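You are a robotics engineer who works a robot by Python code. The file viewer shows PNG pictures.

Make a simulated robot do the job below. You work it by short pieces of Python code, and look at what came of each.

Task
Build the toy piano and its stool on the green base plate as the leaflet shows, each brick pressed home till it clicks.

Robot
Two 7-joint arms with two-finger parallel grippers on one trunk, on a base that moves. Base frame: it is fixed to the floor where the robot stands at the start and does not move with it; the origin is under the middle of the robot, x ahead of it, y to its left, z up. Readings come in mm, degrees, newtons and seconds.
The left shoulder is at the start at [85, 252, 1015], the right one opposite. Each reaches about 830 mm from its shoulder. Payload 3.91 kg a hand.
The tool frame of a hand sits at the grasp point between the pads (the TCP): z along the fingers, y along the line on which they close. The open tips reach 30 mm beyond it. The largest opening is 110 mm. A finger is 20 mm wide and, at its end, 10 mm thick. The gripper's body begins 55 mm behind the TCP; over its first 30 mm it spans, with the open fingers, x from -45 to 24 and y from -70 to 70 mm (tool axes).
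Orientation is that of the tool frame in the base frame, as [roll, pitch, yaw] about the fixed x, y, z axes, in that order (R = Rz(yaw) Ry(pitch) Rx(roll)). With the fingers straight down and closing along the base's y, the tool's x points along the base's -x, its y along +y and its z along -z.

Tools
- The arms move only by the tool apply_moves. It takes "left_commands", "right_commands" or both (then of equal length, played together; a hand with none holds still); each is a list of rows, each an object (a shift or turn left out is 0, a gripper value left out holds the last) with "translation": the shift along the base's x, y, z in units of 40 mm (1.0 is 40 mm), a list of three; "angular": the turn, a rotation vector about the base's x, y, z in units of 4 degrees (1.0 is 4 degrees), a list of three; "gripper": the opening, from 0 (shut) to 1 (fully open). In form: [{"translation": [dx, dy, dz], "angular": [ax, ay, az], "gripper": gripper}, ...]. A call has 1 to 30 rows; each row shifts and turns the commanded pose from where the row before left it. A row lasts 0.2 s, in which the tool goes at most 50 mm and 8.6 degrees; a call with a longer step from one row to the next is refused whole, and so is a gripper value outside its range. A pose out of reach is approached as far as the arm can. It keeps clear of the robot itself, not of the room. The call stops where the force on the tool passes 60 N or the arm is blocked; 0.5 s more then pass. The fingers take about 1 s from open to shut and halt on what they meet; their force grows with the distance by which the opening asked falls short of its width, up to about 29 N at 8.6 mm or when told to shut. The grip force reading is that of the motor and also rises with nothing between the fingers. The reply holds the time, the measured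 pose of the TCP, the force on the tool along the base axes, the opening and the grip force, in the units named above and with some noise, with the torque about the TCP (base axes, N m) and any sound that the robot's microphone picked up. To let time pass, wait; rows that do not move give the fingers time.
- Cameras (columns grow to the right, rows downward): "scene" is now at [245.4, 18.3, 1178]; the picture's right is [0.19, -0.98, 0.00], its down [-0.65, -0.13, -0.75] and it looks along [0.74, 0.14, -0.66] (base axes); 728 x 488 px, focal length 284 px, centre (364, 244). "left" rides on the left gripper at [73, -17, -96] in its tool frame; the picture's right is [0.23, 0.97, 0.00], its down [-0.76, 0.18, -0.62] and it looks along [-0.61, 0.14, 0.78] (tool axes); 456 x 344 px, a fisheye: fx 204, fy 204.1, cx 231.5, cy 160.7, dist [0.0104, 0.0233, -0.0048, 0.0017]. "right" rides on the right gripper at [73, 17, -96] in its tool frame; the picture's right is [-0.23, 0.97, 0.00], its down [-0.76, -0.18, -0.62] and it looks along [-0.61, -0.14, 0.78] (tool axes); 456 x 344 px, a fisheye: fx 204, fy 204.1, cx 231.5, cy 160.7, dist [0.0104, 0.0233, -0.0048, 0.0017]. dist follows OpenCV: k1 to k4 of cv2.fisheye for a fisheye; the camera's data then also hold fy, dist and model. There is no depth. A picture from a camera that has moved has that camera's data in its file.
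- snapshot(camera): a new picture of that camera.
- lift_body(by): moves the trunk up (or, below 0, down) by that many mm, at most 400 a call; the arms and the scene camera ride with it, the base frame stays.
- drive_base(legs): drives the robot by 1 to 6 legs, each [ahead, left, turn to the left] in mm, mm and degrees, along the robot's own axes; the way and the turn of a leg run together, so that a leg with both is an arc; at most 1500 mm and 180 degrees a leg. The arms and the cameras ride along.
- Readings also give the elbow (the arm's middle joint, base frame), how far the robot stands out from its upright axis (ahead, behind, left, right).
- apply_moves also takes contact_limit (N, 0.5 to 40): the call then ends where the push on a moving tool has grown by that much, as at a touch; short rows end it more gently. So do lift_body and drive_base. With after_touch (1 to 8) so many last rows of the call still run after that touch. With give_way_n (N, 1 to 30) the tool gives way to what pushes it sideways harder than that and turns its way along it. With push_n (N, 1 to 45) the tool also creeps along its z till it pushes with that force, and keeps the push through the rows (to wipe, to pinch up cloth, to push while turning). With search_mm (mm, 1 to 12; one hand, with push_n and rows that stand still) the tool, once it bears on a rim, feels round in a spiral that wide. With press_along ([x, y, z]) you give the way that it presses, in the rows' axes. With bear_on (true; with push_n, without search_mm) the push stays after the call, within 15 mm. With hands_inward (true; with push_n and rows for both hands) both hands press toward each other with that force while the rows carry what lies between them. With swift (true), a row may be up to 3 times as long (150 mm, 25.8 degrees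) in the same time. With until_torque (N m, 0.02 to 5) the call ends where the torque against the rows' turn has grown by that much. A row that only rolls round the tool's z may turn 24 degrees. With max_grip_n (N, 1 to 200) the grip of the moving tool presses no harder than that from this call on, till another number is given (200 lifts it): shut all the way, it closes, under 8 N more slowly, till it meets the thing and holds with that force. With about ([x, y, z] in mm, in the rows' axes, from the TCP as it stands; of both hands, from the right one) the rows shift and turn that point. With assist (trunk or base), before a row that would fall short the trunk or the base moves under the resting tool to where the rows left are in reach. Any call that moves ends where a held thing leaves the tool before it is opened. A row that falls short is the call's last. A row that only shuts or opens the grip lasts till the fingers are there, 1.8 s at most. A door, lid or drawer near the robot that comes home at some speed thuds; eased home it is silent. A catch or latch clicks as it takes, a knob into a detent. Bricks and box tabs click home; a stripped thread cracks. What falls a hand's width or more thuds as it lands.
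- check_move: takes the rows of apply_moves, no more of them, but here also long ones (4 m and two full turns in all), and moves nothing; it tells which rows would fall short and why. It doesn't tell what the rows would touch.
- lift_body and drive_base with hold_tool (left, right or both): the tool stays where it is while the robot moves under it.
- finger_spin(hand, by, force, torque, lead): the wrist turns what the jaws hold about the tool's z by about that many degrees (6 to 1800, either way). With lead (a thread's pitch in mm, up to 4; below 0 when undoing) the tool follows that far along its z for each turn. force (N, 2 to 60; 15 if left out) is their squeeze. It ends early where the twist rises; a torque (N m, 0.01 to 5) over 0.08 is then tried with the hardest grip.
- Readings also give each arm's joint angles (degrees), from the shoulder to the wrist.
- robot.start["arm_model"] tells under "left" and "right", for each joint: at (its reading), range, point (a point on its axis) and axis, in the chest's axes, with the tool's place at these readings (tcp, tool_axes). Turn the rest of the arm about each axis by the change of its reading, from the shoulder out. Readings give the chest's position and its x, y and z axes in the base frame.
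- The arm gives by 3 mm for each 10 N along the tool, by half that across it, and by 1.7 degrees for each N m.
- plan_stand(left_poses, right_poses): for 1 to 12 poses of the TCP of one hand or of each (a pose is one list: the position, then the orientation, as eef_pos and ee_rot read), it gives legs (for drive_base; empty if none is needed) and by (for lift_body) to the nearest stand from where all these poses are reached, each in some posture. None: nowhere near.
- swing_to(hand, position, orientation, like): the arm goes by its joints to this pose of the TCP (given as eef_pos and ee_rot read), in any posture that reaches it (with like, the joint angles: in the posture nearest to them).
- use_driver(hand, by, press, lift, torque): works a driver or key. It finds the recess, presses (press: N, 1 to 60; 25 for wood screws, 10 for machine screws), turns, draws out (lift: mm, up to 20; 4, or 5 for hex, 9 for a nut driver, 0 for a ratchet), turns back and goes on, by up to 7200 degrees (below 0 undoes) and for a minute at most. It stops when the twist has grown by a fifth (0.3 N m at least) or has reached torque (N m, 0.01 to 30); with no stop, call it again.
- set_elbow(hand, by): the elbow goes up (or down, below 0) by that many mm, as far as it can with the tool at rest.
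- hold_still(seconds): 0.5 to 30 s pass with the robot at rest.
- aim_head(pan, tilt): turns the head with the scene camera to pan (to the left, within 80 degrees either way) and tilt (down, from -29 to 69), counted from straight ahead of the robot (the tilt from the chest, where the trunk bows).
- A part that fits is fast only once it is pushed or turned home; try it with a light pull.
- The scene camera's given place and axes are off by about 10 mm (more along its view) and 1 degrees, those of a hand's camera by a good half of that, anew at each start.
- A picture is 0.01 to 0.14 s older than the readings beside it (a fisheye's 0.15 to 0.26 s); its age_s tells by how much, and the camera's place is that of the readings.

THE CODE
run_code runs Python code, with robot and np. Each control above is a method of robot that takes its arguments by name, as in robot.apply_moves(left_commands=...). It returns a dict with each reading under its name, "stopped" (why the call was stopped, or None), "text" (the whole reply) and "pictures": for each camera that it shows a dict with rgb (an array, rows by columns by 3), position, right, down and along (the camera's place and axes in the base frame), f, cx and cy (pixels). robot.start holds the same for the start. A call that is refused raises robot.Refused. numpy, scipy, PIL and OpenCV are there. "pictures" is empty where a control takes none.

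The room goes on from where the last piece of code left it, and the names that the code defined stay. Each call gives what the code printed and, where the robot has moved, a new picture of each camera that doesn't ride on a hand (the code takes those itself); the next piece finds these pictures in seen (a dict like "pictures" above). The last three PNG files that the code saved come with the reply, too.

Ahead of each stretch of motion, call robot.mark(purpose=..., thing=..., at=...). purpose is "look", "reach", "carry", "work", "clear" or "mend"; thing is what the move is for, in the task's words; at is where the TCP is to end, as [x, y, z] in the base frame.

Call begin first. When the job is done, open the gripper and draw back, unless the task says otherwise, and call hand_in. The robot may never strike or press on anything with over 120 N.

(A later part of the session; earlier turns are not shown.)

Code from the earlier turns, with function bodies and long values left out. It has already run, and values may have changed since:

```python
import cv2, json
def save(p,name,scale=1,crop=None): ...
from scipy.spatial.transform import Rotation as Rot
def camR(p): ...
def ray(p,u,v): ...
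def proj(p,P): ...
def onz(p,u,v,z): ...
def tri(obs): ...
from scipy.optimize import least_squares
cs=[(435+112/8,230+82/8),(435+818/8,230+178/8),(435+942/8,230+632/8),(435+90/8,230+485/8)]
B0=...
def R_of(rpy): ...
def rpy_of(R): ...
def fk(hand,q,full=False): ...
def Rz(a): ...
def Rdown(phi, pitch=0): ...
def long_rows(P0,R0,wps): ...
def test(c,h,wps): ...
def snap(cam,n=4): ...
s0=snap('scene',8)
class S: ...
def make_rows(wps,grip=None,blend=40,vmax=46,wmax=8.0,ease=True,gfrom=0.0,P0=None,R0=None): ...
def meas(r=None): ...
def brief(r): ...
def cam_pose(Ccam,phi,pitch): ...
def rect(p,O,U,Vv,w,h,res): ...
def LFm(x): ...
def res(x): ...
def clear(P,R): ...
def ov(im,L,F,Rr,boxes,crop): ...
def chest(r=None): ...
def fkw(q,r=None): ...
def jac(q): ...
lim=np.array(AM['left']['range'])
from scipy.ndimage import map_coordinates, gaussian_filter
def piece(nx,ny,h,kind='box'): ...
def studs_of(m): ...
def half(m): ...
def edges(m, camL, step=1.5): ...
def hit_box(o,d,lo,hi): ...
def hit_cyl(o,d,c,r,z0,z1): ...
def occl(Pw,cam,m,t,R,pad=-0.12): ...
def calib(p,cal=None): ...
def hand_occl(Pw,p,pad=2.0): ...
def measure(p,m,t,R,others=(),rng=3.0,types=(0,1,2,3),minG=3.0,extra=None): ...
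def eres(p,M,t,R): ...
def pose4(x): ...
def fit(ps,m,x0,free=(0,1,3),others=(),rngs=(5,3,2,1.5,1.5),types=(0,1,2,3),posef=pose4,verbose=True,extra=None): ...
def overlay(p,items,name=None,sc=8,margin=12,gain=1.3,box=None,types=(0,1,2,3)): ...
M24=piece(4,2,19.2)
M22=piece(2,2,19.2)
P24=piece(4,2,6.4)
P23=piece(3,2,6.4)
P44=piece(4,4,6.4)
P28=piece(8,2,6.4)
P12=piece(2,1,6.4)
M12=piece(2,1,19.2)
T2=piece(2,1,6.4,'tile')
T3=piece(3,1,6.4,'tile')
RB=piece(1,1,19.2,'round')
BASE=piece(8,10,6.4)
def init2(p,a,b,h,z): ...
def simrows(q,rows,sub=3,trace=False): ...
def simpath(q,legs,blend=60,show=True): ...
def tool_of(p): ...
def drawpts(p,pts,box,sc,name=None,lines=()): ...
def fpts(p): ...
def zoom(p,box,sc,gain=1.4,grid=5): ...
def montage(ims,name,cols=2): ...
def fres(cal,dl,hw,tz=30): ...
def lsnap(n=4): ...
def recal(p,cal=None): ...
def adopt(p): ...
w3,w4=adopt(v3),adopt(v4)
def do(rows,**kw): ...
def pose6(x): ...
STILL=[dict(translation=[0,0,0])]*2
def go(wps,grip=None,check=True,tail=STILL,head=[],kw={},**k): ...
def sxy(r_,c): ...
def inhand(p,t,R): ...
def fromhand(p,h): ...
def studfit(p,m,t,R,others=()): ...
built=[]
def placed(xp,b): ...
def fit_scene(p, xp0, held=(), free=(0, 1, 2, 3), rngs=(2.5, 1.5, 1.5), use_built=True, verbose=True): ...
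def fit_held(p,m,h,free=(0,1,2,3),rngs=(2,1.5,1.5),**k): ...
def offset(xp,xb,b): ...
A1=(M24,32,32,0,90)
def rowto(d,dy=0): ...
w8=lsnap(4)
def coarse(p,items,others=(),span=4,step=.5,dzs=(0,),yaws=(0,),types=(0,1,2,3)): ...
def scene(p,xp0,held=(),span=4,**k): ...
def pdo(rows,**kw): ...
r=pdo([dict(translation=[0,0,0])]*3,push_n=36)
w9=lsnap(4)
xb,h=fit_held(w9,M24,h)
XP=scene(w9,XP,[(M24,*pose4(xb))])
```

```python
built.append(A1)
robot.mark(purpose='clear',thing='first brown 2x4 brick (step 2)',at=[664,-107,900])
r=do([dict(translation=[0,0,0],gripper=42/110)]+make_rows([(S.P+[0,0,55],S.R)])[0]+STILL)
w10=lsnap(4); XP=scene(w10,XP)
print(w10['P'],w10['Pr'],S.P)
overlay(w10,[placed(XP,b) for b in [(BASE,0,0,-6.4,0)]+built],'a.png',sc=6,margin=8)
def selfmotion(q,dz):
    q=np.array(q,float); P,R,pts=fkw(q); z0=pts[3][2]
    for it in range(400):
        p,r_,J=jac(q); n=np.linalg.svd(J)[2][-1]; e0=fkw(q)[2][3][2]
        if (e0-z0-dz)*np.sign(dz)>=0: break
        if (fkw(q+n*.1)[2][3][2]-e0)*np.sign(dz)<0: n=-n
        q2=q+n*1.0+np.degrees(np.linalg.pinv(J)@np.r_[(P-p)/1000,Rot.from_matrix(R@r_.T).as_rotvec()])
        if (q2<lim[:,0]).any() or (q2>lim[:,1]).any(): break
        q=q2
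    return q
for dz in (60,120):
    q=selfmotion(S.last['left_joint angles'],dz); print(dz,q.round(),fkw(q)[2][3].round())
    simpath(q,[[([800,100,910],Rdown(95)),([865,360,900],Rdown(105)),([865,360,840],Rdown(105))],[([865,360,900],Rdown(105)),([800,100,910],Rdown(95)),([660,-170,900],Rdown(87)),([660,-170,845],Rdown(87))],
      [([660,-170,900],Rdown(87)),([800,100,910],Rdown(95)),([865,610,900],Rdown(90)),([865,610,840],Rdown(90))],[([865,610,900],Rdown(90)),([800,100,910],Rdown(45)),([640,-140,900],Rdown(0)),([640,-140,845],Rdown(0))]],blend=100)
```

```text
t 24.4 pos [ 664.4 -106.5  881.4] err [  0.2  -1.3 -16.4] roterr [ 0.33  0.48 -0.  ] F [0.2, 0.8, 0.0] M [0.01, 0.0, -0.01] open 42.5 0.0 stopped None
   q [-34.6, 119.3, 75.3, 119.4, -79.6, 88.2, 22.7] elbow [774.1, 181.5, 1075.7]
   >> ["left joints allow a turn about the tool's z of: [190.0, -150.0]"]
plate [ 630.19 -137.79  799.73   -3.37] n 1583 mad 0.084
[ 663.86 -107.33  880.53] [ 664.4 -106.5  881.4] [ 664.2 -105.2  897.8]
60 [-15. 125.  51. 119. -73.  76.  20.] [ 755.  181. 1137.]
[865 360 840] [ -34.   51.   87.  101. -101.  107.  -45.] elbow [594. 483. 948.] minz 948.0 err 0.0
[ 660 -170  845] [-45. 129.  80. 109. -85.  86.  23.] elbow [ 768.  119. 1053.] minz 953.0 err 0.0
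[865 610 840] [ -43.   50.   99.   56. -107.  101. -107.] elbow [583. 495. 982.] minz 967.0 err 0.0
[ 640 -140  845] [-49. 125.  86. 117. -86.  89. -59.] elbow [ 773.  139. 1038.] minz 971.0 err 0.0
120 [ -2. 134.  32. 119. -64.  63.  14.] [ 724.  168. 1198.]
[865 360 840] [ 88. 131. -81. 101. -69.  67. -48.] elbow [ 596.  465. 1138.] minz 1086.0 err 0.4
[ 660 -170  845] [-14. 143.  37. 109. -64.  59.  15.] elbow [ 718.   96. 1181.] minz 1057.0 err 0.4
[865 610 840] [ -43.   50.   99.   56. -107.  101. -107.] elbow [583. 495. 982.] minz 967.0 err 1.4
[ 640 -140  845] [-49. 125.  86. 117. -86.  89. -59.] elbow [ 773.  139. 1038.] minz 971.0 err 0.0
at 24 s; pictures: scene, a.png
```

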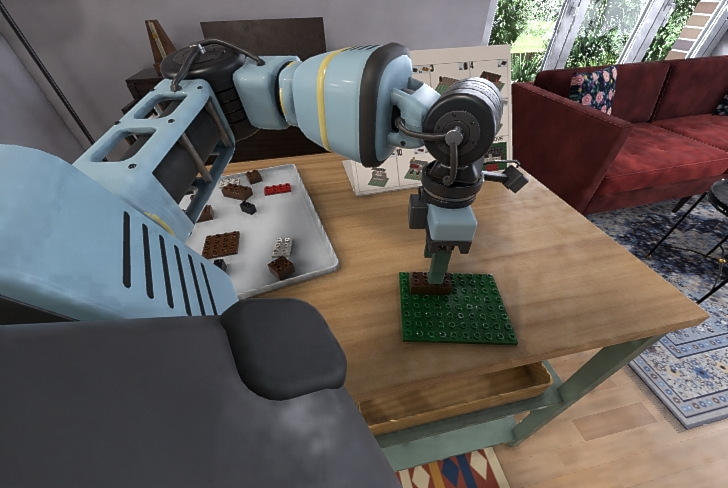

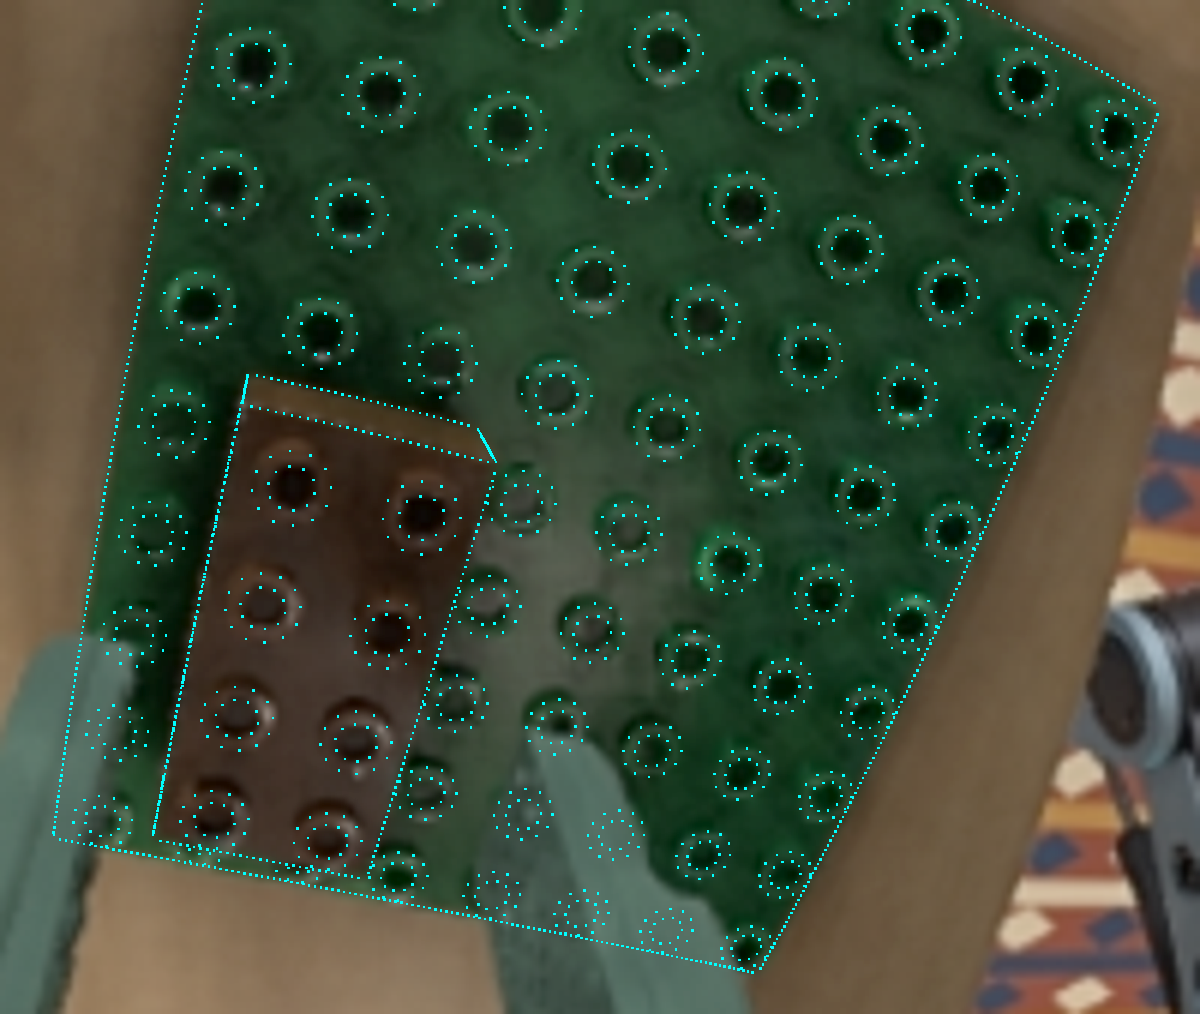

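```python
S.P=np.array([664.85,-106.3,881.3]); S.R=Rdown(86.6)
ZT=803.3
known={'br24c':(M24,[858.2,183.4,ZT,90.9]),'red':(P24,[979.6,208.9,ZT,104.3]),'wpl_a':(P23,[765.4,154.6,ZT,-179]),'br22a':(M22,[706,143.6,ZT,-133.6]),'base':(BASE,[630.3,-137.9,799.6,-3.35])}
def calscene(ps,known,cal):
    for rng in (3,2,1.5,1.2):
        Ms=[(p,measure(calib(p,cal),m,*pose4(x),rng=rng,types=(0,3)),pose4(x)) for p in ps for m,x in known.values()]
        o=least_squares(lambda y:np.r_[np.concatenate([eres(calib(p,y),M,*tr) for p,M,tr in Ms]),y[:3]/20,y[3:]/2],cal,loss='cauchy',f_scale=.4); cal=o.x
    print(cal,np.median(np.abs(o.fun))); return cal
pts=[(np.array([630.3,-137.9,806])+Rz(-3.35)@np.array(c),(u-.5,v-.5)) for c,(u,v) in zip([(64,80,0),(64,-80,0),(-64,-80,0),(-64,80,0)],cs)]
pts+=[(np.array(known[n][1][:3])+[0,0,B0[n][2]],(130+B0[n][0]/5-.5,135+B0[n][1]/5-.5)) for n in ['br24c','red','wpl_a','br22a']]
o=least_squares(lambda y:np.r_[np.concatenate([proj(calib(s0,y),P)-uv for P,uv in pts]),y[:3]/20,y[3:]/2],np.zeros(6)); print(o.x,np.abs(o.fun).max())
CS=calscene([s0],known,o.x); s0c=calib(s0,CS)
MOD=dict(candle=RB,wbrick=M24,br24a=M24,lid=P28,pl44a=P44,pedal=P12,leg_a=RB,tile2=T2,tile3=T3,leg_b=RB,br24b=M24,pl44b=P44,blk_a=M12,wpl_a=P23,br22a=M22,br24c=M24,blk_b=M12,br24d=M24,wpl_b=P23,br22b=M22,red=P24)
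TR={}
for n,(u,v,hh) in B0.items():
    m=MOD[n]; c=onz(s0c,130+u/5-.5,135+v/5-.5,ZT+m['h']*.6); x=np.array([c[0],c[1],ZT,0.])
    if n in known: TR[n]=np.array(known[n][1]); continue
    best=None
    for yw in ([0] if m['kind']=='round' else np.arange(0,90 if m['nx']==m['ny'] else 180,12)):
        x0=x.copy(); x0[3]=yw; xx=fit([s0c],m,x0,free=(0,1) if m['kind']=='round' else (0,1,3),rngs=(3,1.5),types=(0,3),verbose=False)
        M=measure(s0c,m,*pose4(xx),rng=1.2,types=(0,3)); e=eres(s0c,M,*pose4(xx))/M['w']; sc=(M['w']*np.exp(-e**2/.5)).sum()
        if np.linalg.norm(xx[:2]-x[:2])<12 and (best is None or sc>best[0]): best=(sc,xx)
    TR[n]=best[1] if best else x; TR[n][3]%=180; print(n,TR[n])
overlay(s0c,[(MOD[n],*pose4(x)) for n,x in TR.items()],'a.png',sc=7,types=(0,3),margin=5)
```

```text
[ 5.86 -3.47  6.53 -0.49 -0.71  0.69] 0.991572309978892
[ 6.06 -2.05  7.92 -0.4  -0.72  0.43] 0.1889261810601949
candle [591.18 475.94 803.3    0.  ]
wbrick [626.23 392.86 803.3   52.27]
br24a [720.07 460.89 803.3   31.62]
lid [758.1  372.63 803.3  177.04]
pl44a [855.22 553.21 803.3   81.52]
pedal [874.58 618.02 803.3    7.96]
leg_a [931.87 536.86 803.3    0.  ]
tile2 [885.54 488.26 803.3  103.35]
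tile3 [970.42 440.34 803.3  117.97]
leg_b [932.52 391.4  803.3    0.  ]
br24b [869.16 360.74 803.3  109.94]
pl44b [777.35 275.28 803.3   13.28]
blk_a [707.08 251.89 803.3   14.71]
blk_b [893.62 255.63 803.3   55.13]
br24d [962.38 301.62 803.3   67.7 ]
wpl_b [1025.75  344.68  803.3    31.08]
br22b [1031.07  281.01  803.3    33.46]
at 24 s; pictures: a.png
```

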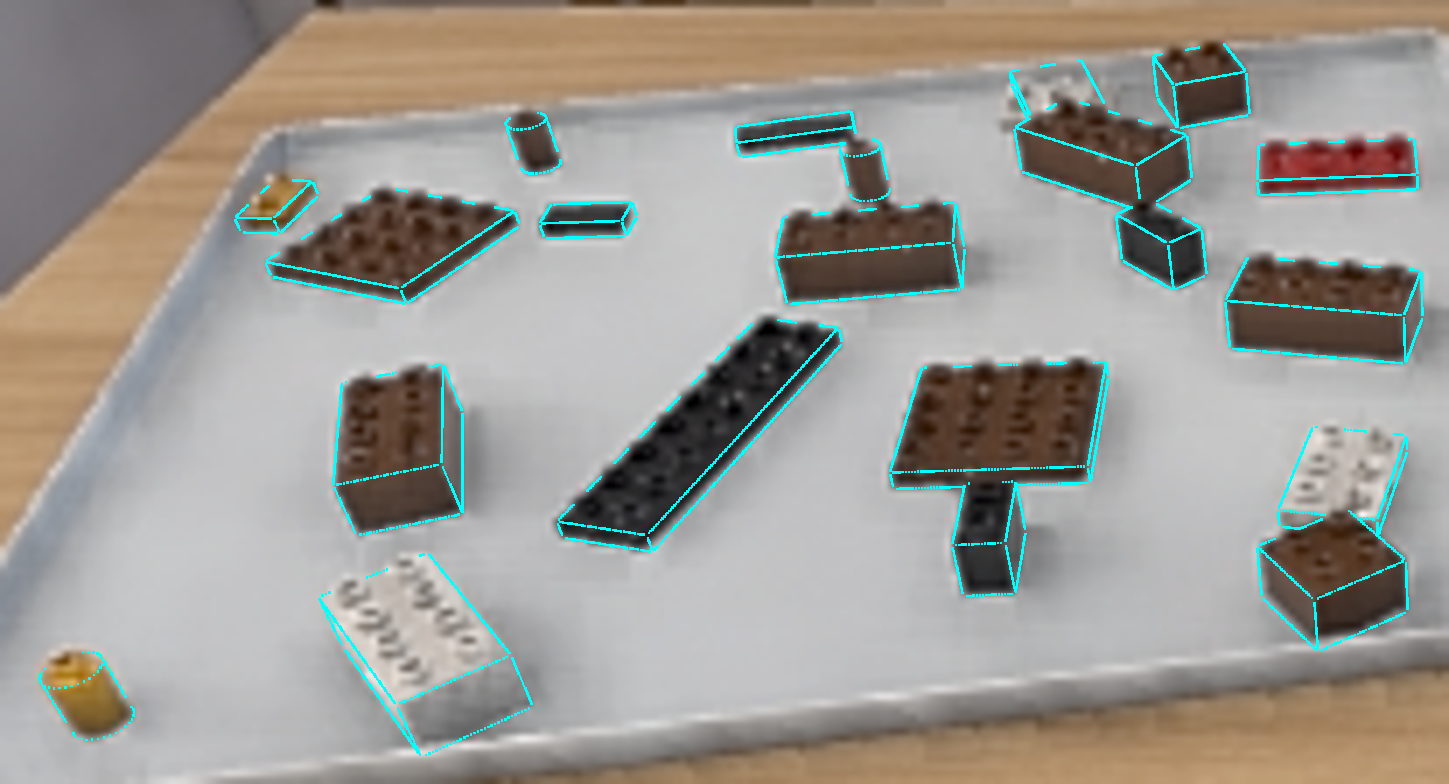

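```python
def brief(r):
    P,R=meas(r)
    print('t',r['t'],'pos',P,'err',P-S.P,'F',r['left_force'],'M',r['left_moment'],'open',r['left_opening'],r['left_grasp_force'],'elb',r['left_elbow'][2],'q',np.round(r['left_joint angles']).astype(int).tolist(),'HEARD '+str(r['heard']) if r.get('heard') else '','STOP '+r['stopped'][:90] if r['stopped'] else '')
def do(rows,**kw):
    r=robot.apply_moves(left_commands=rows,**kw); S.last=r
    Ps=[S.P]; Rs=[S.R]
    for row in rows:
        Ps.append(Ps[-1]+np.array(row.get('translation',[0,0,0]))*40); Rs.append(Rot.from_rotvec(np.array(row.get('angular',[0,0,0]))*4,degrees=True).as_matrix()@Rs[-1])
    if r['stopped']:
        P,R=meas(r); best=None
        for k in range(len(rows)):
            v=Ps[k+1]-Ps[k]; a=np.clip((P-Ps[k])@v/max(v@v,1e-9),0,1); Q=Ps[k]+a*v; e=np.linalg.norm(Q-P)
            if best is None or e<best[0]: best=(e,Q,Rs[k+1])
        S.P,S.R=(best[1],best[2]) if best[0]<4 else (P,R)
    else: S.P,S.R=Ps[-1],Rs[-1]
    brief(r); return r
def go(wps,grip=None,tail=STILL,head=[],kw={},dry=False,emin=928,**k):
    rows,P,R=make_rows(wps,grip,**k)
    ch=rows if len(rows)<=30 else make_rows(wps,None,**{**k,'vmax':46*len(rows)/26,'wmax':8*len(rows)/26})[0]
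    t=robot.check_move(left_commands=ch)['text']; tr=simrows(S.last['left_joint angles'],rows,sub=2,trace=True)
    if dry: print(len(rows),t,'elbow min',tr[:,9].min().round(),tr[-1].round()); return
    if 'every row is in reach' not in t or tr[:,9].min()<emin: print('NOT MOVED',t,tr[:,9].round()); raise RuntimeError('reach')
    rows=head+rows+tail
    for i in range(0,len(rows),30):
        r=do(rows[i:i+30],**kw)
        if r['stopped']: break
    return r
def phi_of(R): return (np.degrees(np.arctan2(-R[1,0],-R[0,0]))+60)%360-60
def tray_items(skip=None): return [(MOD[n],*pose4(x)) for n,x in TR.items() if n!=skip]
def finger_clear(name,c,phi,opening):
    # least gap in plan between the fingers (10 mm thick) and other pieces
    R=Rz(phi)[:2,:2]; w=opening/2+1.3
    pts=np.array([[x,s*y] for s in(-1,1) for x in np.linspace(-10,10,5) for y in(w,w+10)])@R.T+c[:2]; out=[]
    for n,x in TR.items():
        if n==name: continue
        q=np.abs((pts-x[:2])@Rz(x[3])[:2,:2])-half(MOD[n]); out.append((round(float(np.linalg.norm(np.maximum(q,0),axis=1).min()),1),n))
    return sorted(out)[:2]
def locate(p,name,span=6,yaws=(-6,-3,0,3,6),free=None,show='a.png'):
    m=MOD[name]; x=TR[name].copy(); ot=tray_items(name); rd=m['kind']=='round'
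    x+=coarse(p,[(m,*pose4(x))],ot,span=span,yaws=(0,) if rd else yaws,dzs=(-2,0,2))
    x=fit([p],m,x,free=free or ((0,1,2) if rd else (0,1,2,3)),others=ot,rngs=(2,1.5,1.5,1.5))
    if show: overlay(p,[(m,*pose4(x))],show,sc=8,margin=25)
    return x
def approach(name,phi,opening,what,via=([800,100,905],),tipz=38,c=None,blend=100,dry=False):
    x=TR[name]; c=x[:2] if c is None else c; P=np.array([c[0],c[1],ZT+30+tipz]); print('clear',finger_clear(name,P,phi,opening))
    ph0=phi_of(S.R); pts=[S.P]+[np.array(v,float) for v in via]+[P]; L=np.r_[0,np.cumsum(np.linalg.norm(np.diff(pts,axis=0),axis=1))]
    wps=[(pts[i],Rdown(ph0+(phi-ph0)*L[i]/L[-1])) for i in range(1,len(pts))]
    if dry: return go(wps,grip=opening/110,blend=blend,dry=True)
    robot.mark(purpose='reach',thing=what,at=[float(c[0]),float(c[1]),ZT+36]); go(wps,grip=opening/110,blend=blend)
    return lsnap(5)
p=approach('br24b',110,50,'second brown 2x4 brick (step 2)',via=([790,90,905],[860,330,895]),tipz=42)
x=locate(p,'br24b'); save(p,'b.png',3)
```

```text
clear [(10.3, 'lid'), (23.8, 'leg_b')]
t 27.5 pos [869.  360.2 874.2] err [-0.16 -0.54 -1.1 ] F [0.0, -0.9, 0.1] M [0.02, 0.03, 0.01] open 50.5 0.0 elb 990.4 q [-45, 53, 95, 100, -94, 105, -39]  
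fit [869.92 361.39 801.81 109.06] n 341 mad 0.087
at 28 s; pictures: scene, a.png, b.png
```

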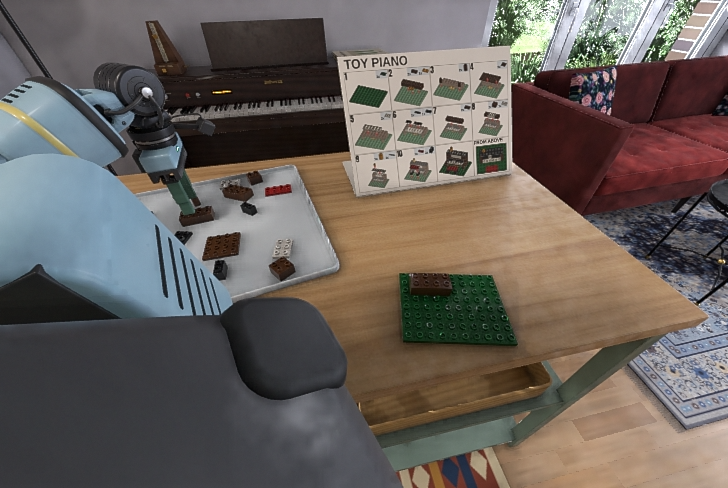

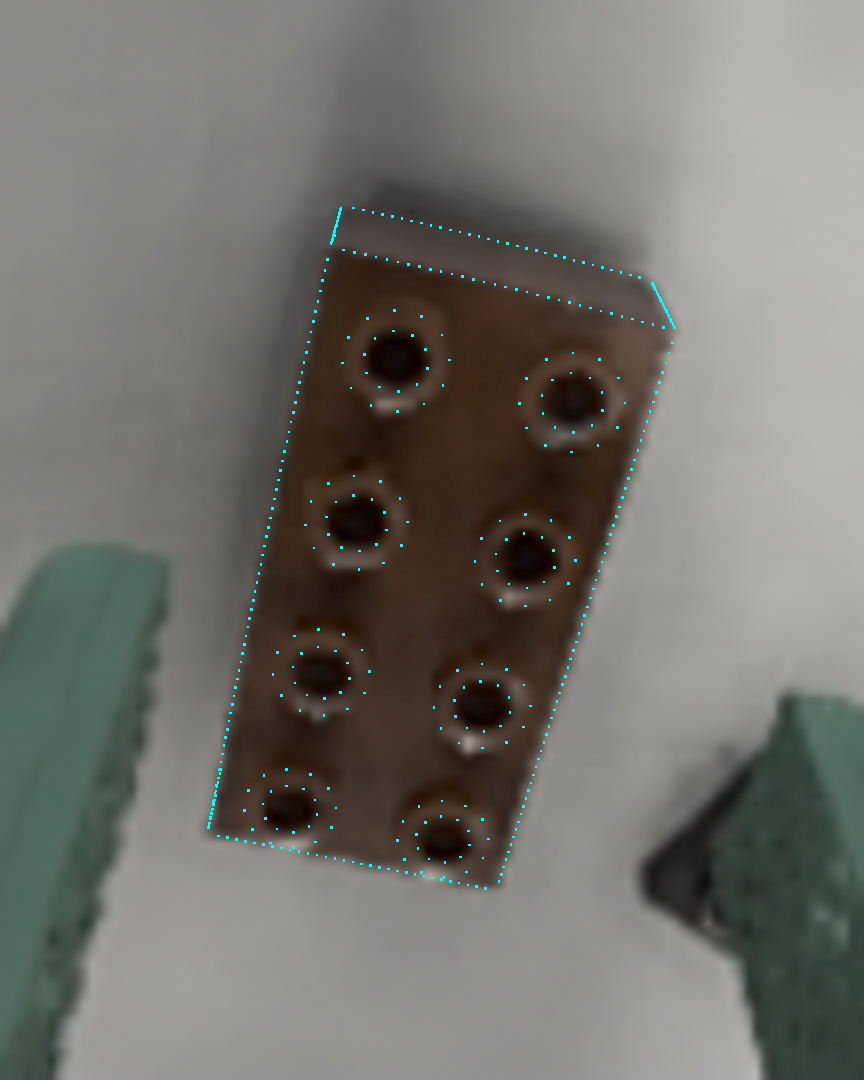

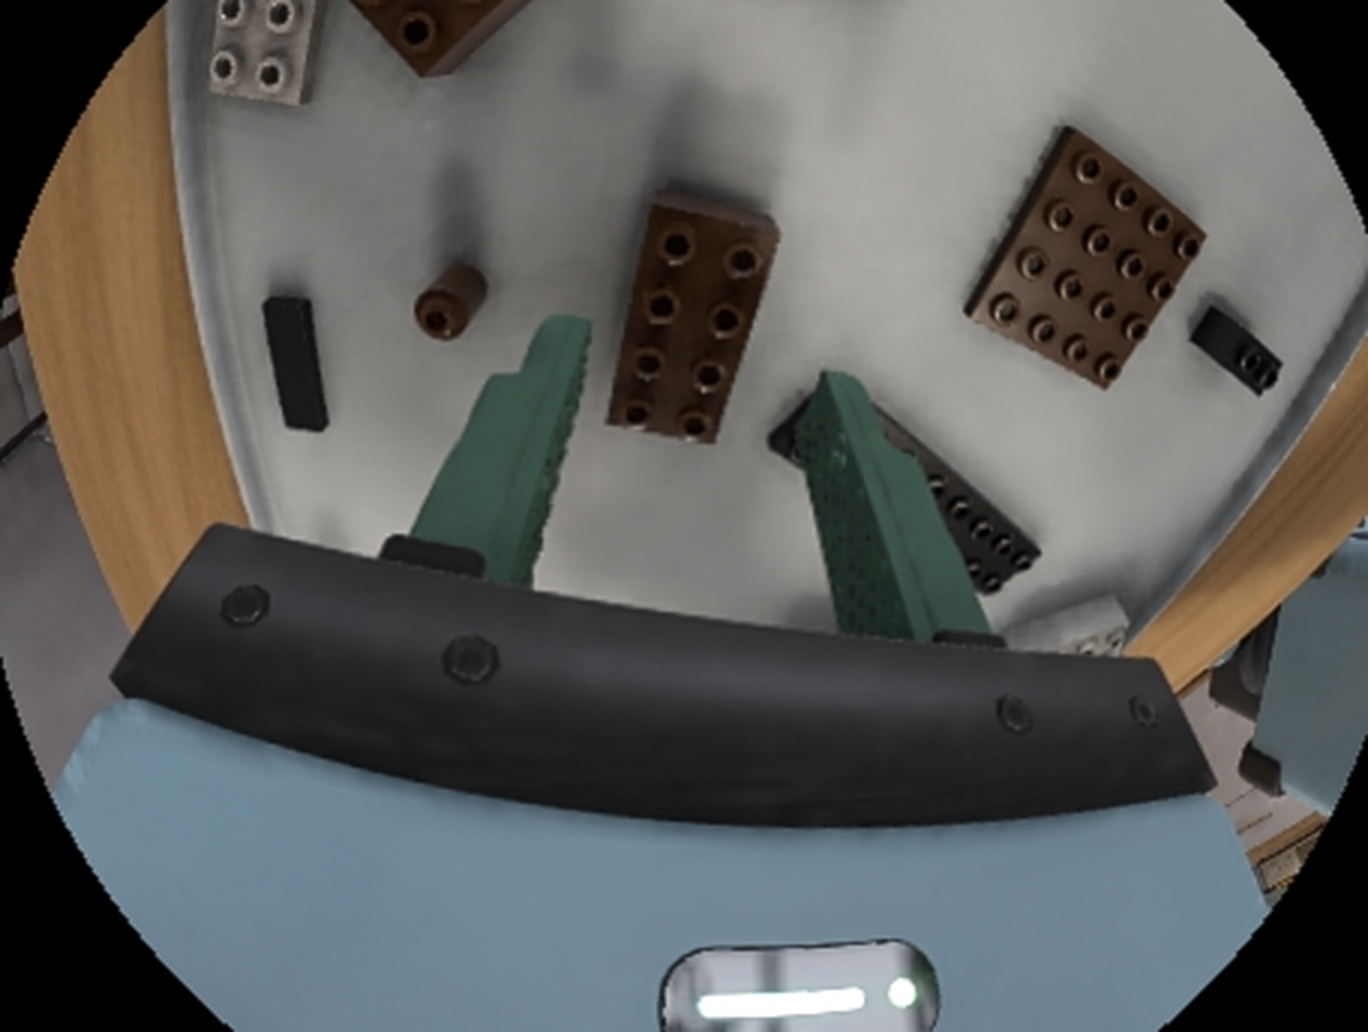

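```python
def remap(p,names):
    for n in names:
        x=locate(p,n,span=5,show=None); print(n,TR[n],'->',x)
        if abs(x[2]-ZT)<4:
            d=x[:3]-p['position']; x[:3]=p['position']+d*(ZT-p['position'][2])/d[2] if abs(x[2]-ZT)>2.5 else [x[0],x[1],ZT]; TR[n]=x
def grasp(p,name,x,tip,hx=0.,phi=None,grip=0.0,kw={},vmax=16):
    m=MOD[name]; ph=phi_of(p['R'])
    dy=0 if m['kind']=='round' else (x[3]-ph+45)%90-45
    Rn=Rz(dy)@p['R']; d=x[:3]-Rn@np.array([hx,0,30+tip])-p['P']; print('grasp d',d,'dyaw',round(dy,2))
    rows=make_rows([(S.P+d*[1,1,.35],Rz(dy)@S.R),(S.P+d,None)],vmax=vmax,blend=6)[0]
    do(rows+[dict(translation=[0,0,0]),dict(gripper=grip)],**kw)
    q=lsnap(5); t=q['P']+q['R']@np.array([hx,0,30+tip]); x0=np.r_[t,phi_of(q['R'])+90*round((x[3]-ph)/90)]; rd=m['kind']=='round'
    x0+=coarse(q,[(m,*pose4(x0))],span=2,dzs=(-1,0,1))
    xb,h=fit_held(q,m,inhand(q,*pose4(x0)),free=(0,1,2) if rd else (0,1,2,3)); TR.pop(name,None)
    overlay(q,[(m,*pose4(xb))],'a.png',sc=8,margin=25); S.q=q
    return h
XPN=np.array([630.6,-137.3,800.6,-3.35])  # plate in commanded coordinates
def place_pose(b,h,phi_rel,dz,off=(0,0)):
    _,t,_=placed(XPN,b); R=Rdown(phi_rel+XPN[3]); return t+Rz(XPN[3])@np.array([off[0],off[1],dz])-R@h[0],R
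def carry(b,h,phi_rel,dz,what,off=(0,0),via=([790,90],),zc=900,blend=70,dry=False,zl=None):
    P,R=place_pose(b,h,phi_rel,dz,off); zl=zl or zc
    pts=[np.r_[S.P[:2],zl]]+[np.r_[v[:2],zc] for v in via]+[np.r_[P[:2],max(zc,P[2]+15)]]; L=np.r_[0,np.cumsum(np.linalg.norm(np.diff(pts,axis=0),axis=1))]; ph0=phi_of(S.R); ph1=phi_rel+XPN[3]
    wps=[(pts[i],Rdown(ph0+(ph1-ph0)*L[i]/L[-1])) for i in range(len(pts))]+[(P,R)]
    bl=[25]+[blend]*len(via)+[22]
    if dry: return go(wps,blend=bl,dry=True)
    robot.mark(purpose='carry',thing=what,at=[float(v) for v in P-[0,0,dz]]); go(wps,blend=bl)
def check(b,h,show='a.png',refit=True):
    global XP
    p=lsnap(5); m=b[0]; S.q=p
    if refit: xb,h2=fit_held(p,m,h,free=(0,1,2) if m['kind']=='round' else (0,1,2,3))
    else: t,R=fromhand(p,h); xb=np.r_[t,rpy_of(R)[2]]; h2=h
    XP=scene(p,XP,[(m,*pose4(xb))]); d,dy=offset(XP,xb,b)
    if show:
        its=[(m,*pose4(xb))]+[placed(XP,k) for k in [(BASE,0,0,-6.4,0)]+built]; overlay(p,its,show,sc=7,box=(150,10,320,195))
    return d,dy,h2
TR.pop('br24c')
TR['wpl_b']=np.array([1018,340,ZT,105.]); TR['wpl_b'][:2]=onz(w3,302/3-.5,520/3-.5,ZT+8)[:2]; print(TR['wpl_b'])
remap(p,['leg_b','tile3','pl44b','blk_a'])
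h=grasp(p,'br24b',x,tip=7.0)
A2=(M24,32,-32,0,90)
carry(A2,h,90,8.5,'second brown 2x4 brick (step 2)',off=(0,-2.5))
d,dy,h=check(A2,h,'b.png')
```

```text
[1015.37  331.01  803.3   105.  ]
fit [929.83 391.8  797.73   0.  ] n 85 mad 0.114
leg_b [932.52 391.4  803.3    0.  ] -> [929.83 391.8  797.73   0.  ]
fit [973.81 442.63 800.64 112.07] n 114 mad 0.122
tile3 [970.42 440.34 803.3  117.97] -> [973.81 442.63 800.64 112.07]
fit [780.51 276.84 801.94  13.16] n 499 mad 0.228
pl44b [777.35 275.28 803.3   13.28] -> [780.51 276.84 801.94  13.16]
fit [703.12 251.21 798.99  13.4 ] n 142 mad 0.093
blk_a [707.08 251.89 803.3   14.71] -> [703.12 251.21 798.99  13.4 ]
grasp d [  3.09   1.12 -34.75] dyaw -0.68
t 29.1 pos [869.8 361.8 840.6] err [-2.45 -0.06  0.05] F [0.5, 0.3, -0.2] M [-0.04, 0.03, -0.03] open 30.2 29.3 elb 983.1 q [-44, 52, 89, 100, -96, 100, -40]  
held [870.14 360.63 803.2  109.03] in hand [-0.08  0.37 36.52] yaw -0.31
t 32.9 pos [ 658.3 -175.   851.9] err [-2.59 -1.29 -0.12] F [-1.4, -0.5, -0.5] M [-0.02, -0.01, -0.03] open 30.2 28.8 elb 1049.9 q [-46, 130, 83, 108, -84, 88, 23]  
held [ 658.86 -174.06  815.32   86.87] in hand [ 0.18  0.05 35.73] yaw 0.37
plate [ 629.35 -135.81  799.34   -3.26] n 810 mad 0.106
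to go [ 0.61  4.49 -9.59] yaw -0.13
at 33 s; pictures: scene, a.png, b.png
```

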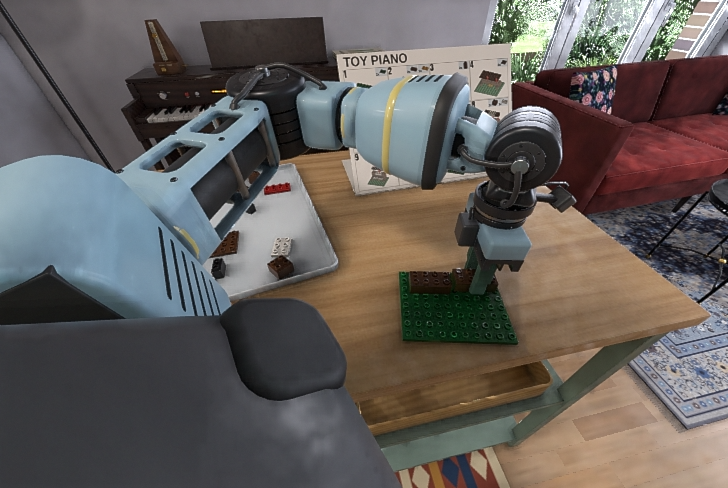

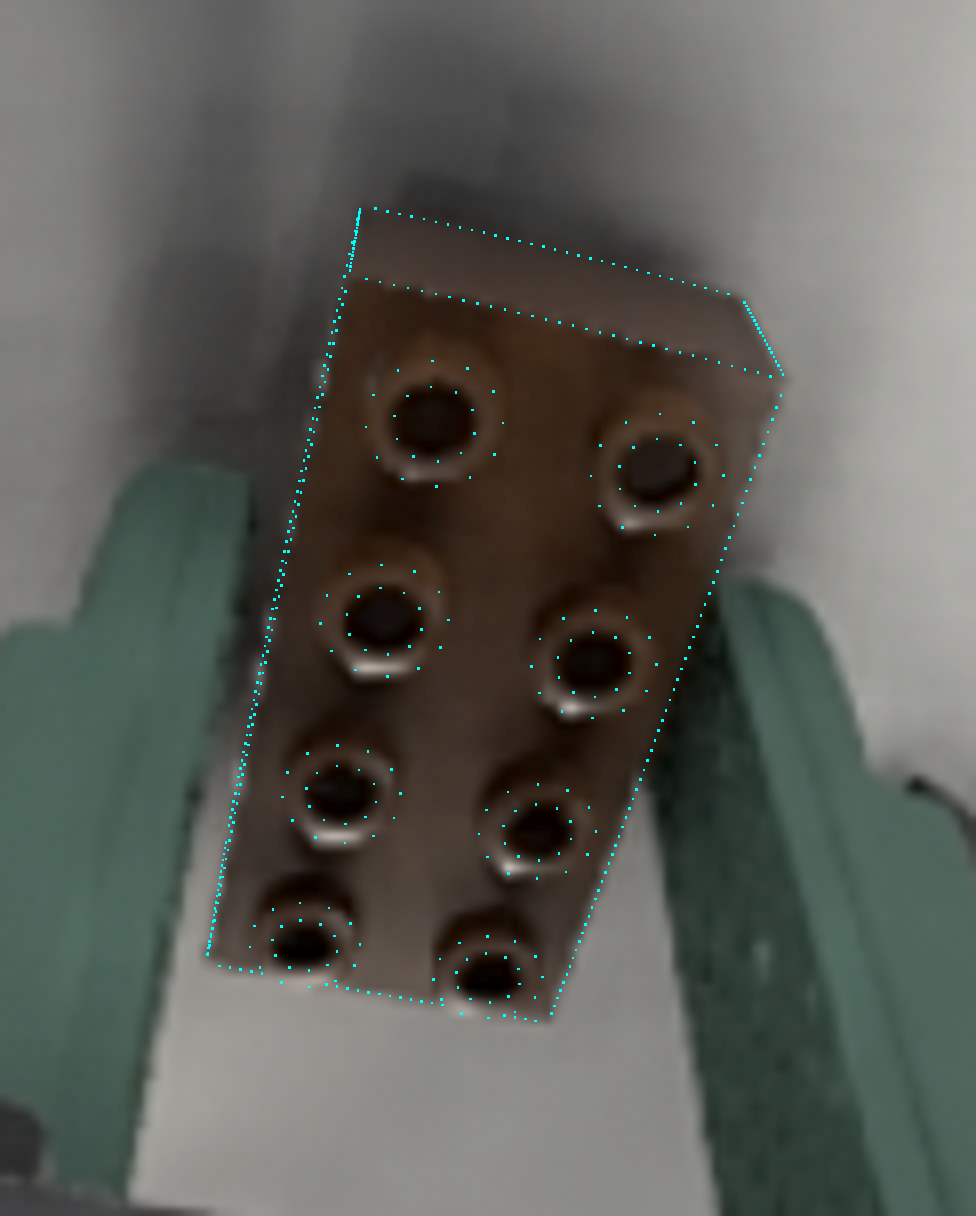

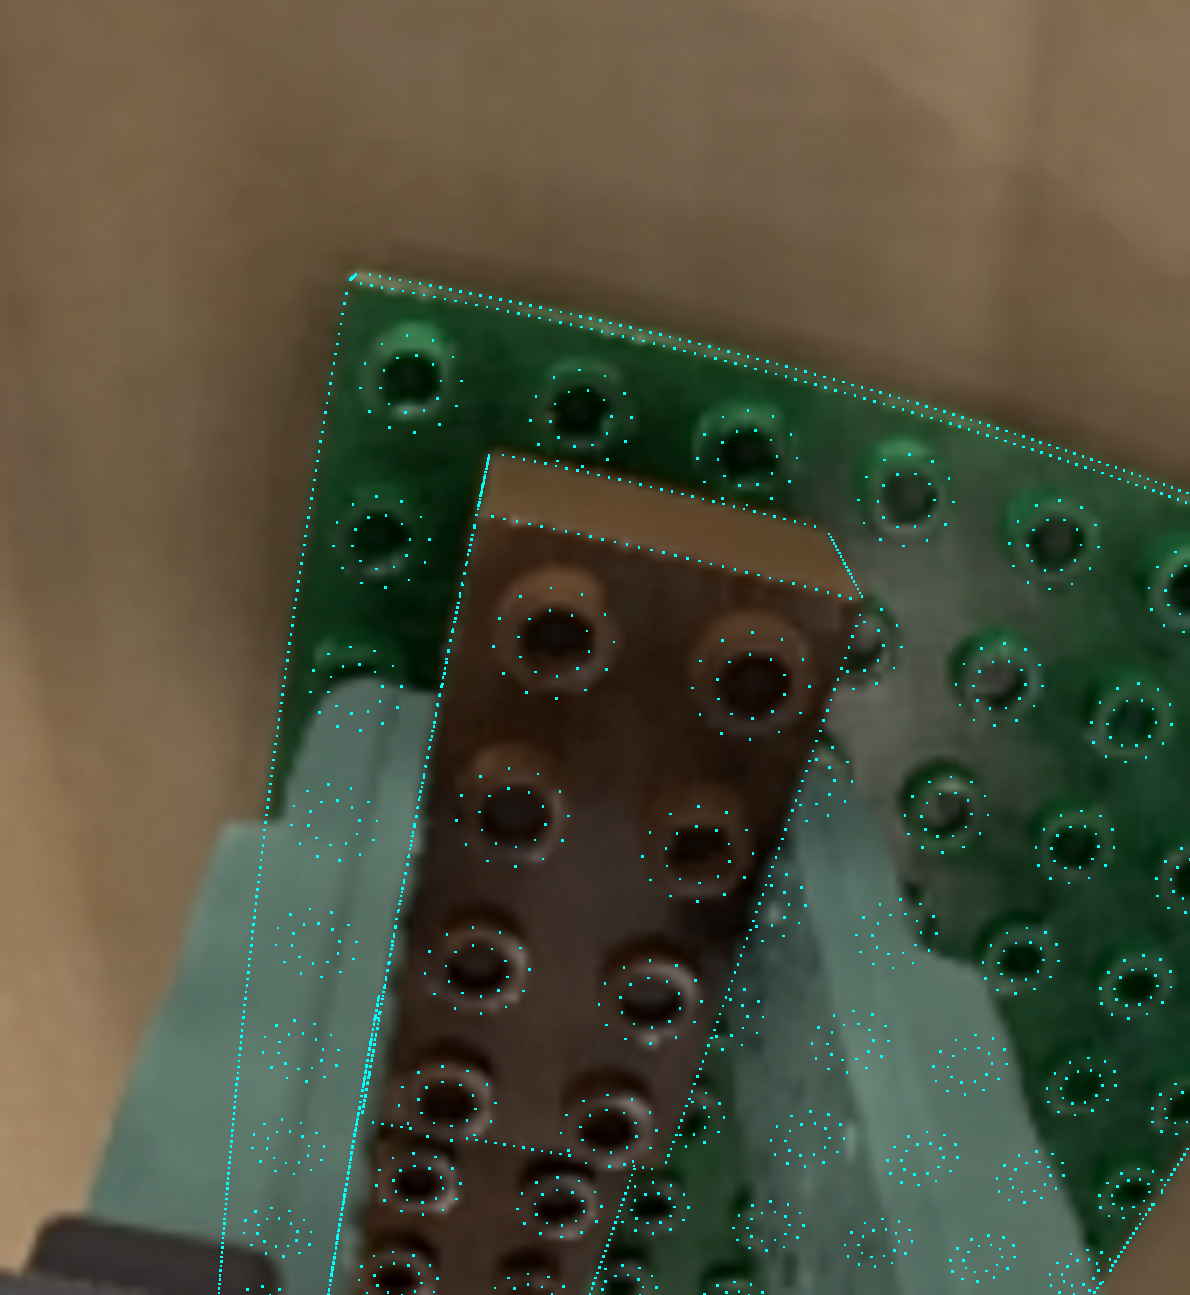

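```python
xa=fit([w10],M24,list(placed(XP,A1)[1]+[.8,-2,.4])+[86.6],free=range(4),rngs=(3,2,1.5,1.5)); xq=fit_scene(w10,[630.19,-137.79,799.73,-3.37],use_built=False); offset(xq,xa,A1)
def settle(d,dy,gap=2.4,limit=5,first=None):
    drop=-d[2]-gap; lat=np.array([d[0],d[1],0.]); n=max(1,int(np.ceil(np.linalg.norm(lat)/2.5))); z1=max(0,min(drop-4.0,1.0*n)) if first is None else first
    rows=[rowto((lat-[0,0,z1])/n,dy/n)]*n; k=max(2,int(np.ceil((drop-z1)/1.6)))
    return do(rows+[rowto([0,0,-(drop-z1)/k])]*k+STILL,contact_limit=limit)
def press(F=34,depth=None,step=2.0,about=None):
    depth=depth or 3.5+.55*F+2
    return do([rowto([0,0,-step])]*int(np.ceil(depth/step))+STILL,contact_limit=F)
settle(d+[0,.2,0],dy)
d,dy,h=check(A2,h,None)
```

```text
fit [ 664.21 -107.95  806.85   86.76] n 365 mad 0.107
plate [ 630.11 -137.77  799.59   -3.36] n 1283 mad 0.084
to go [-0.28  0.24 -0.85] yaw -0.12
t 34.7 pos [ 659.6 -167.8  847.1] err [-1.9   1.22  2.27] F [1.3, -0.7, 2.4] M [0.05, -0.01, 0.04] open 30.2 29.0 elb 1048.4 q [-46, 129, 82, 109, -85, 87, 23]  
held [ 659.87 -169.4   809.34   86.98] in hand [ 0.29  0.03 35.64] yaw 0.42
plate [ 629.66 -135.58  799.21   -3.3 ] n 830 mad 0.098
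to go [-0.1   0.03 -3.73] yaw -0.27
at 35 s; pictures: scene
```

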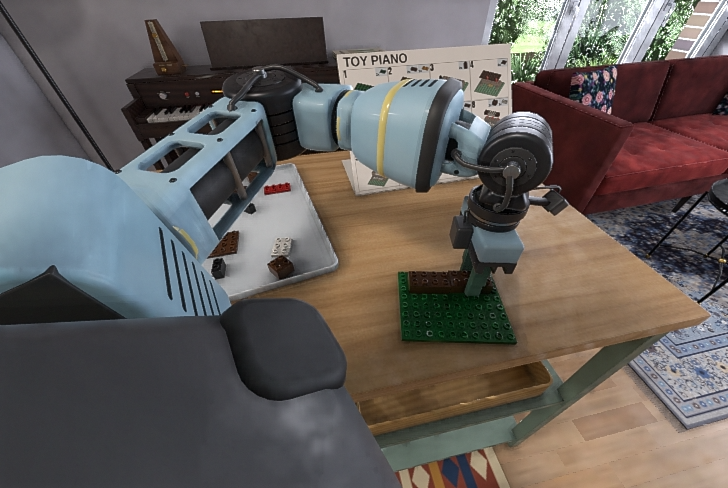

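```python
robot.mark(purpose='work',thing='press the second brown 2x4 brick home',at=[float(v) for v in S.P-[0,0,2.5]])
z0=S.P[2]; r=press(34); print(r['stopped'],z0-S.P[2])
d,dy,h=check(A2,h,None)
```

```text
t 37.6 pos [ 662.  -170.1  841.2] err [ 0.5  -1.08  0.  ] F [0.3, -0.3, 2.0] M [0.02, 0.03, 0.05] open 30.2 28.7 elb 1051.6 q [-46, 129, 81, 109, -85, 86, 22] HEARD click STOP stopped in row 12 (left hand): the force on the tool changed by as much as was asked; the 
stopped in row 12 (left hand): the force on the tool changed by as much as was asked; the commanded pose now lies on the row's line, as far along as the tool got 3.634415973112482
held [ 660.96 -169.7   805.38   86.95] in hand [ 0.04  0.05 34.96] yaw 0.38
plate [ 630.65 -135.82  798.98   -3.32] n 807 mad 0.101
to go [-0.22  0.08 -0.  ] yaw -0.27
at 38 s; pictures: scene
```

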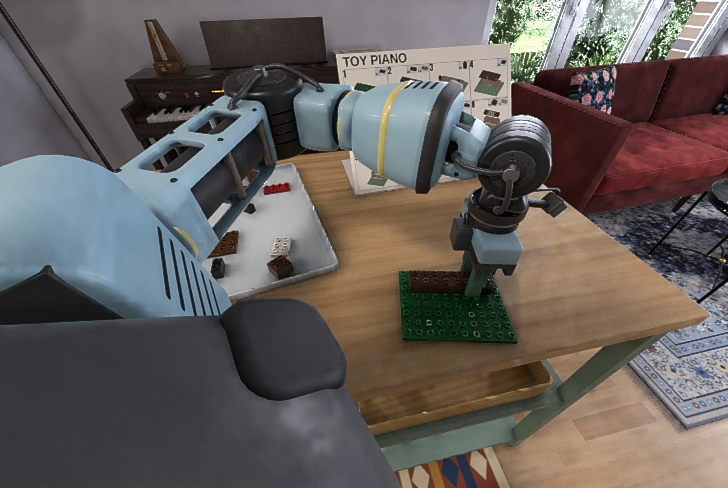

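```python
built.append(A2)
def release(opening,what,up=50):
    robot.mark(purpose='clear',thing=what,at=[float(v) for v in S.P+[0,0,up]])
    do([dict(translation=[0,0,0],gripper=opening/110)])
def approach(name,phi,opening,what,via=([790,90],),tipz=38,c=None,blend=100,dry=False,zc=900,hx=0.,up=True):
    x=TR[name]; c=x[:2] if c is None else c; R=Rdown(phi); P=np.array([c[0],c[1],ZT+30+tipz])-R@[hx,0,0]; print('clear',finger_clear(name,P,phi,opening))
    ph0=phi_of(S.R); pts=[np.r_[S.P[:2],max(zc,S.P[2]+15)]]+[np.r_[v[:2],zc] for v in via]+[np.r_[P[:2],900]]; L=np.r_[0,np.cumsum(np.linalg.norm(np.diff(pts,axis=0),axis=1))]
    wps=[(pts[i],Rdown(ph0+(phi-ph0)*L[i]/L[-1])) for i in range(len(pts))]+[(P,R)]; bl=[22]+[blend]*len(via)+[35]
    if dry: return go(wps,grip=opening/110,blend=bl,dry=True)
    robot.mark(purpose='reach',thing=what,at=[float(P[0]),float(P[1]),ZT+34]); go(wps,grip=opening/110,blend=bl,gfrom=.35)
    return lsnap(5)
def grasp(p,name,x,tip,hx=0.,grip=0.0,kw={},vmax=16):
    m=MOD[name]; ph=phi_of(p['R'])
    dy=0 if m['kind']=='round' else (x[3]-ph+45)%90-45
    Rn=Rz(dy)@p['R']; d=x[:3]-Rn@np.array([hx,0,30+tip])-p['P']; print('grasp d',d,'dyaw',round(dy,2))
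    rows=make_rows([(S.P+d*[1,1,.35],Rz(dy)@S.R),(S.P+d,None)],vmax=vmax,blend=6)[0]
    do(rows+[dict(translation=[0,0,0]),dict(gripper=grip)]+STILL,**kw)
    q=lsnap(5); t=q['P']+q['R']@np.array([hx,0,30+tip]); x0=np.r_[t,phi_of(q['R'])+90*round((x[3]-ph)/90)]; rd=m['kind']=='round'
    x0+=coarse(q,[(m,*pose4(x0))],span=2,dzs=(-1,0,1))
    xb,h=fit_held(q,m,inhand(q,*pose4(x0)),free=(0,1,2) if rd else (0,1,2,3)); TR.pop(name,None)
    overlay(q,[(m,*pose4(xb))],'a.png',sc=8,margin=25); S.q=q
    return h
approach('pedal',98,46,'gold 1x2 plate (step 2)',via=([790,90],[860,400]),tipz=26,hx=-4,dry=True)
release(42,'second brown 2x4 brick (step 2)')
p=approach('pedal',98,46,'gold 1x2 plate (step 2)',via=([790,90],[860,400]),tipz=26,hx=-4)
x=locate(p,'pedal',span=7,yaws=range(-12,13,3)); save(p,'b.png',3)
```

```text
clear [(11.9, 'pl44a'), (65.6, 'leg_a')]
22 every row is in reach elbow min 961.0 [ -45.   53.  103.   52. -109.  103. -101.  599.  489.  990.    0.]
t 38.2 pos [ 659.  -168.7  840.8] err [-2.5   0.32 -0.4 ] F [-0.1, -0.4, -0.1] M [-0.02, 0.01, -0.02] open 42.4 0.0 elb 1049.8 q [-46, 129, 81, 109, -85, 86, 23]  
clear [(11.9, 'pl44a'), (65.6, 'leg_a')]
t 43.1 pos [873.2 614.3 857.9] err [-1.93  0.24 -1.4 ] F [-0.4, 0.7, -0.7] M [0.04, -0.01, 0.01] open 45.5 0.1 elb 1005.0 q [-49, 52, 100, 52, -102, 99, -100]  
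fit [881.27 621.52 799.44  15.91] n 114 mad 0.13
at 43 s; pictures: scene, a.png, b.png
```

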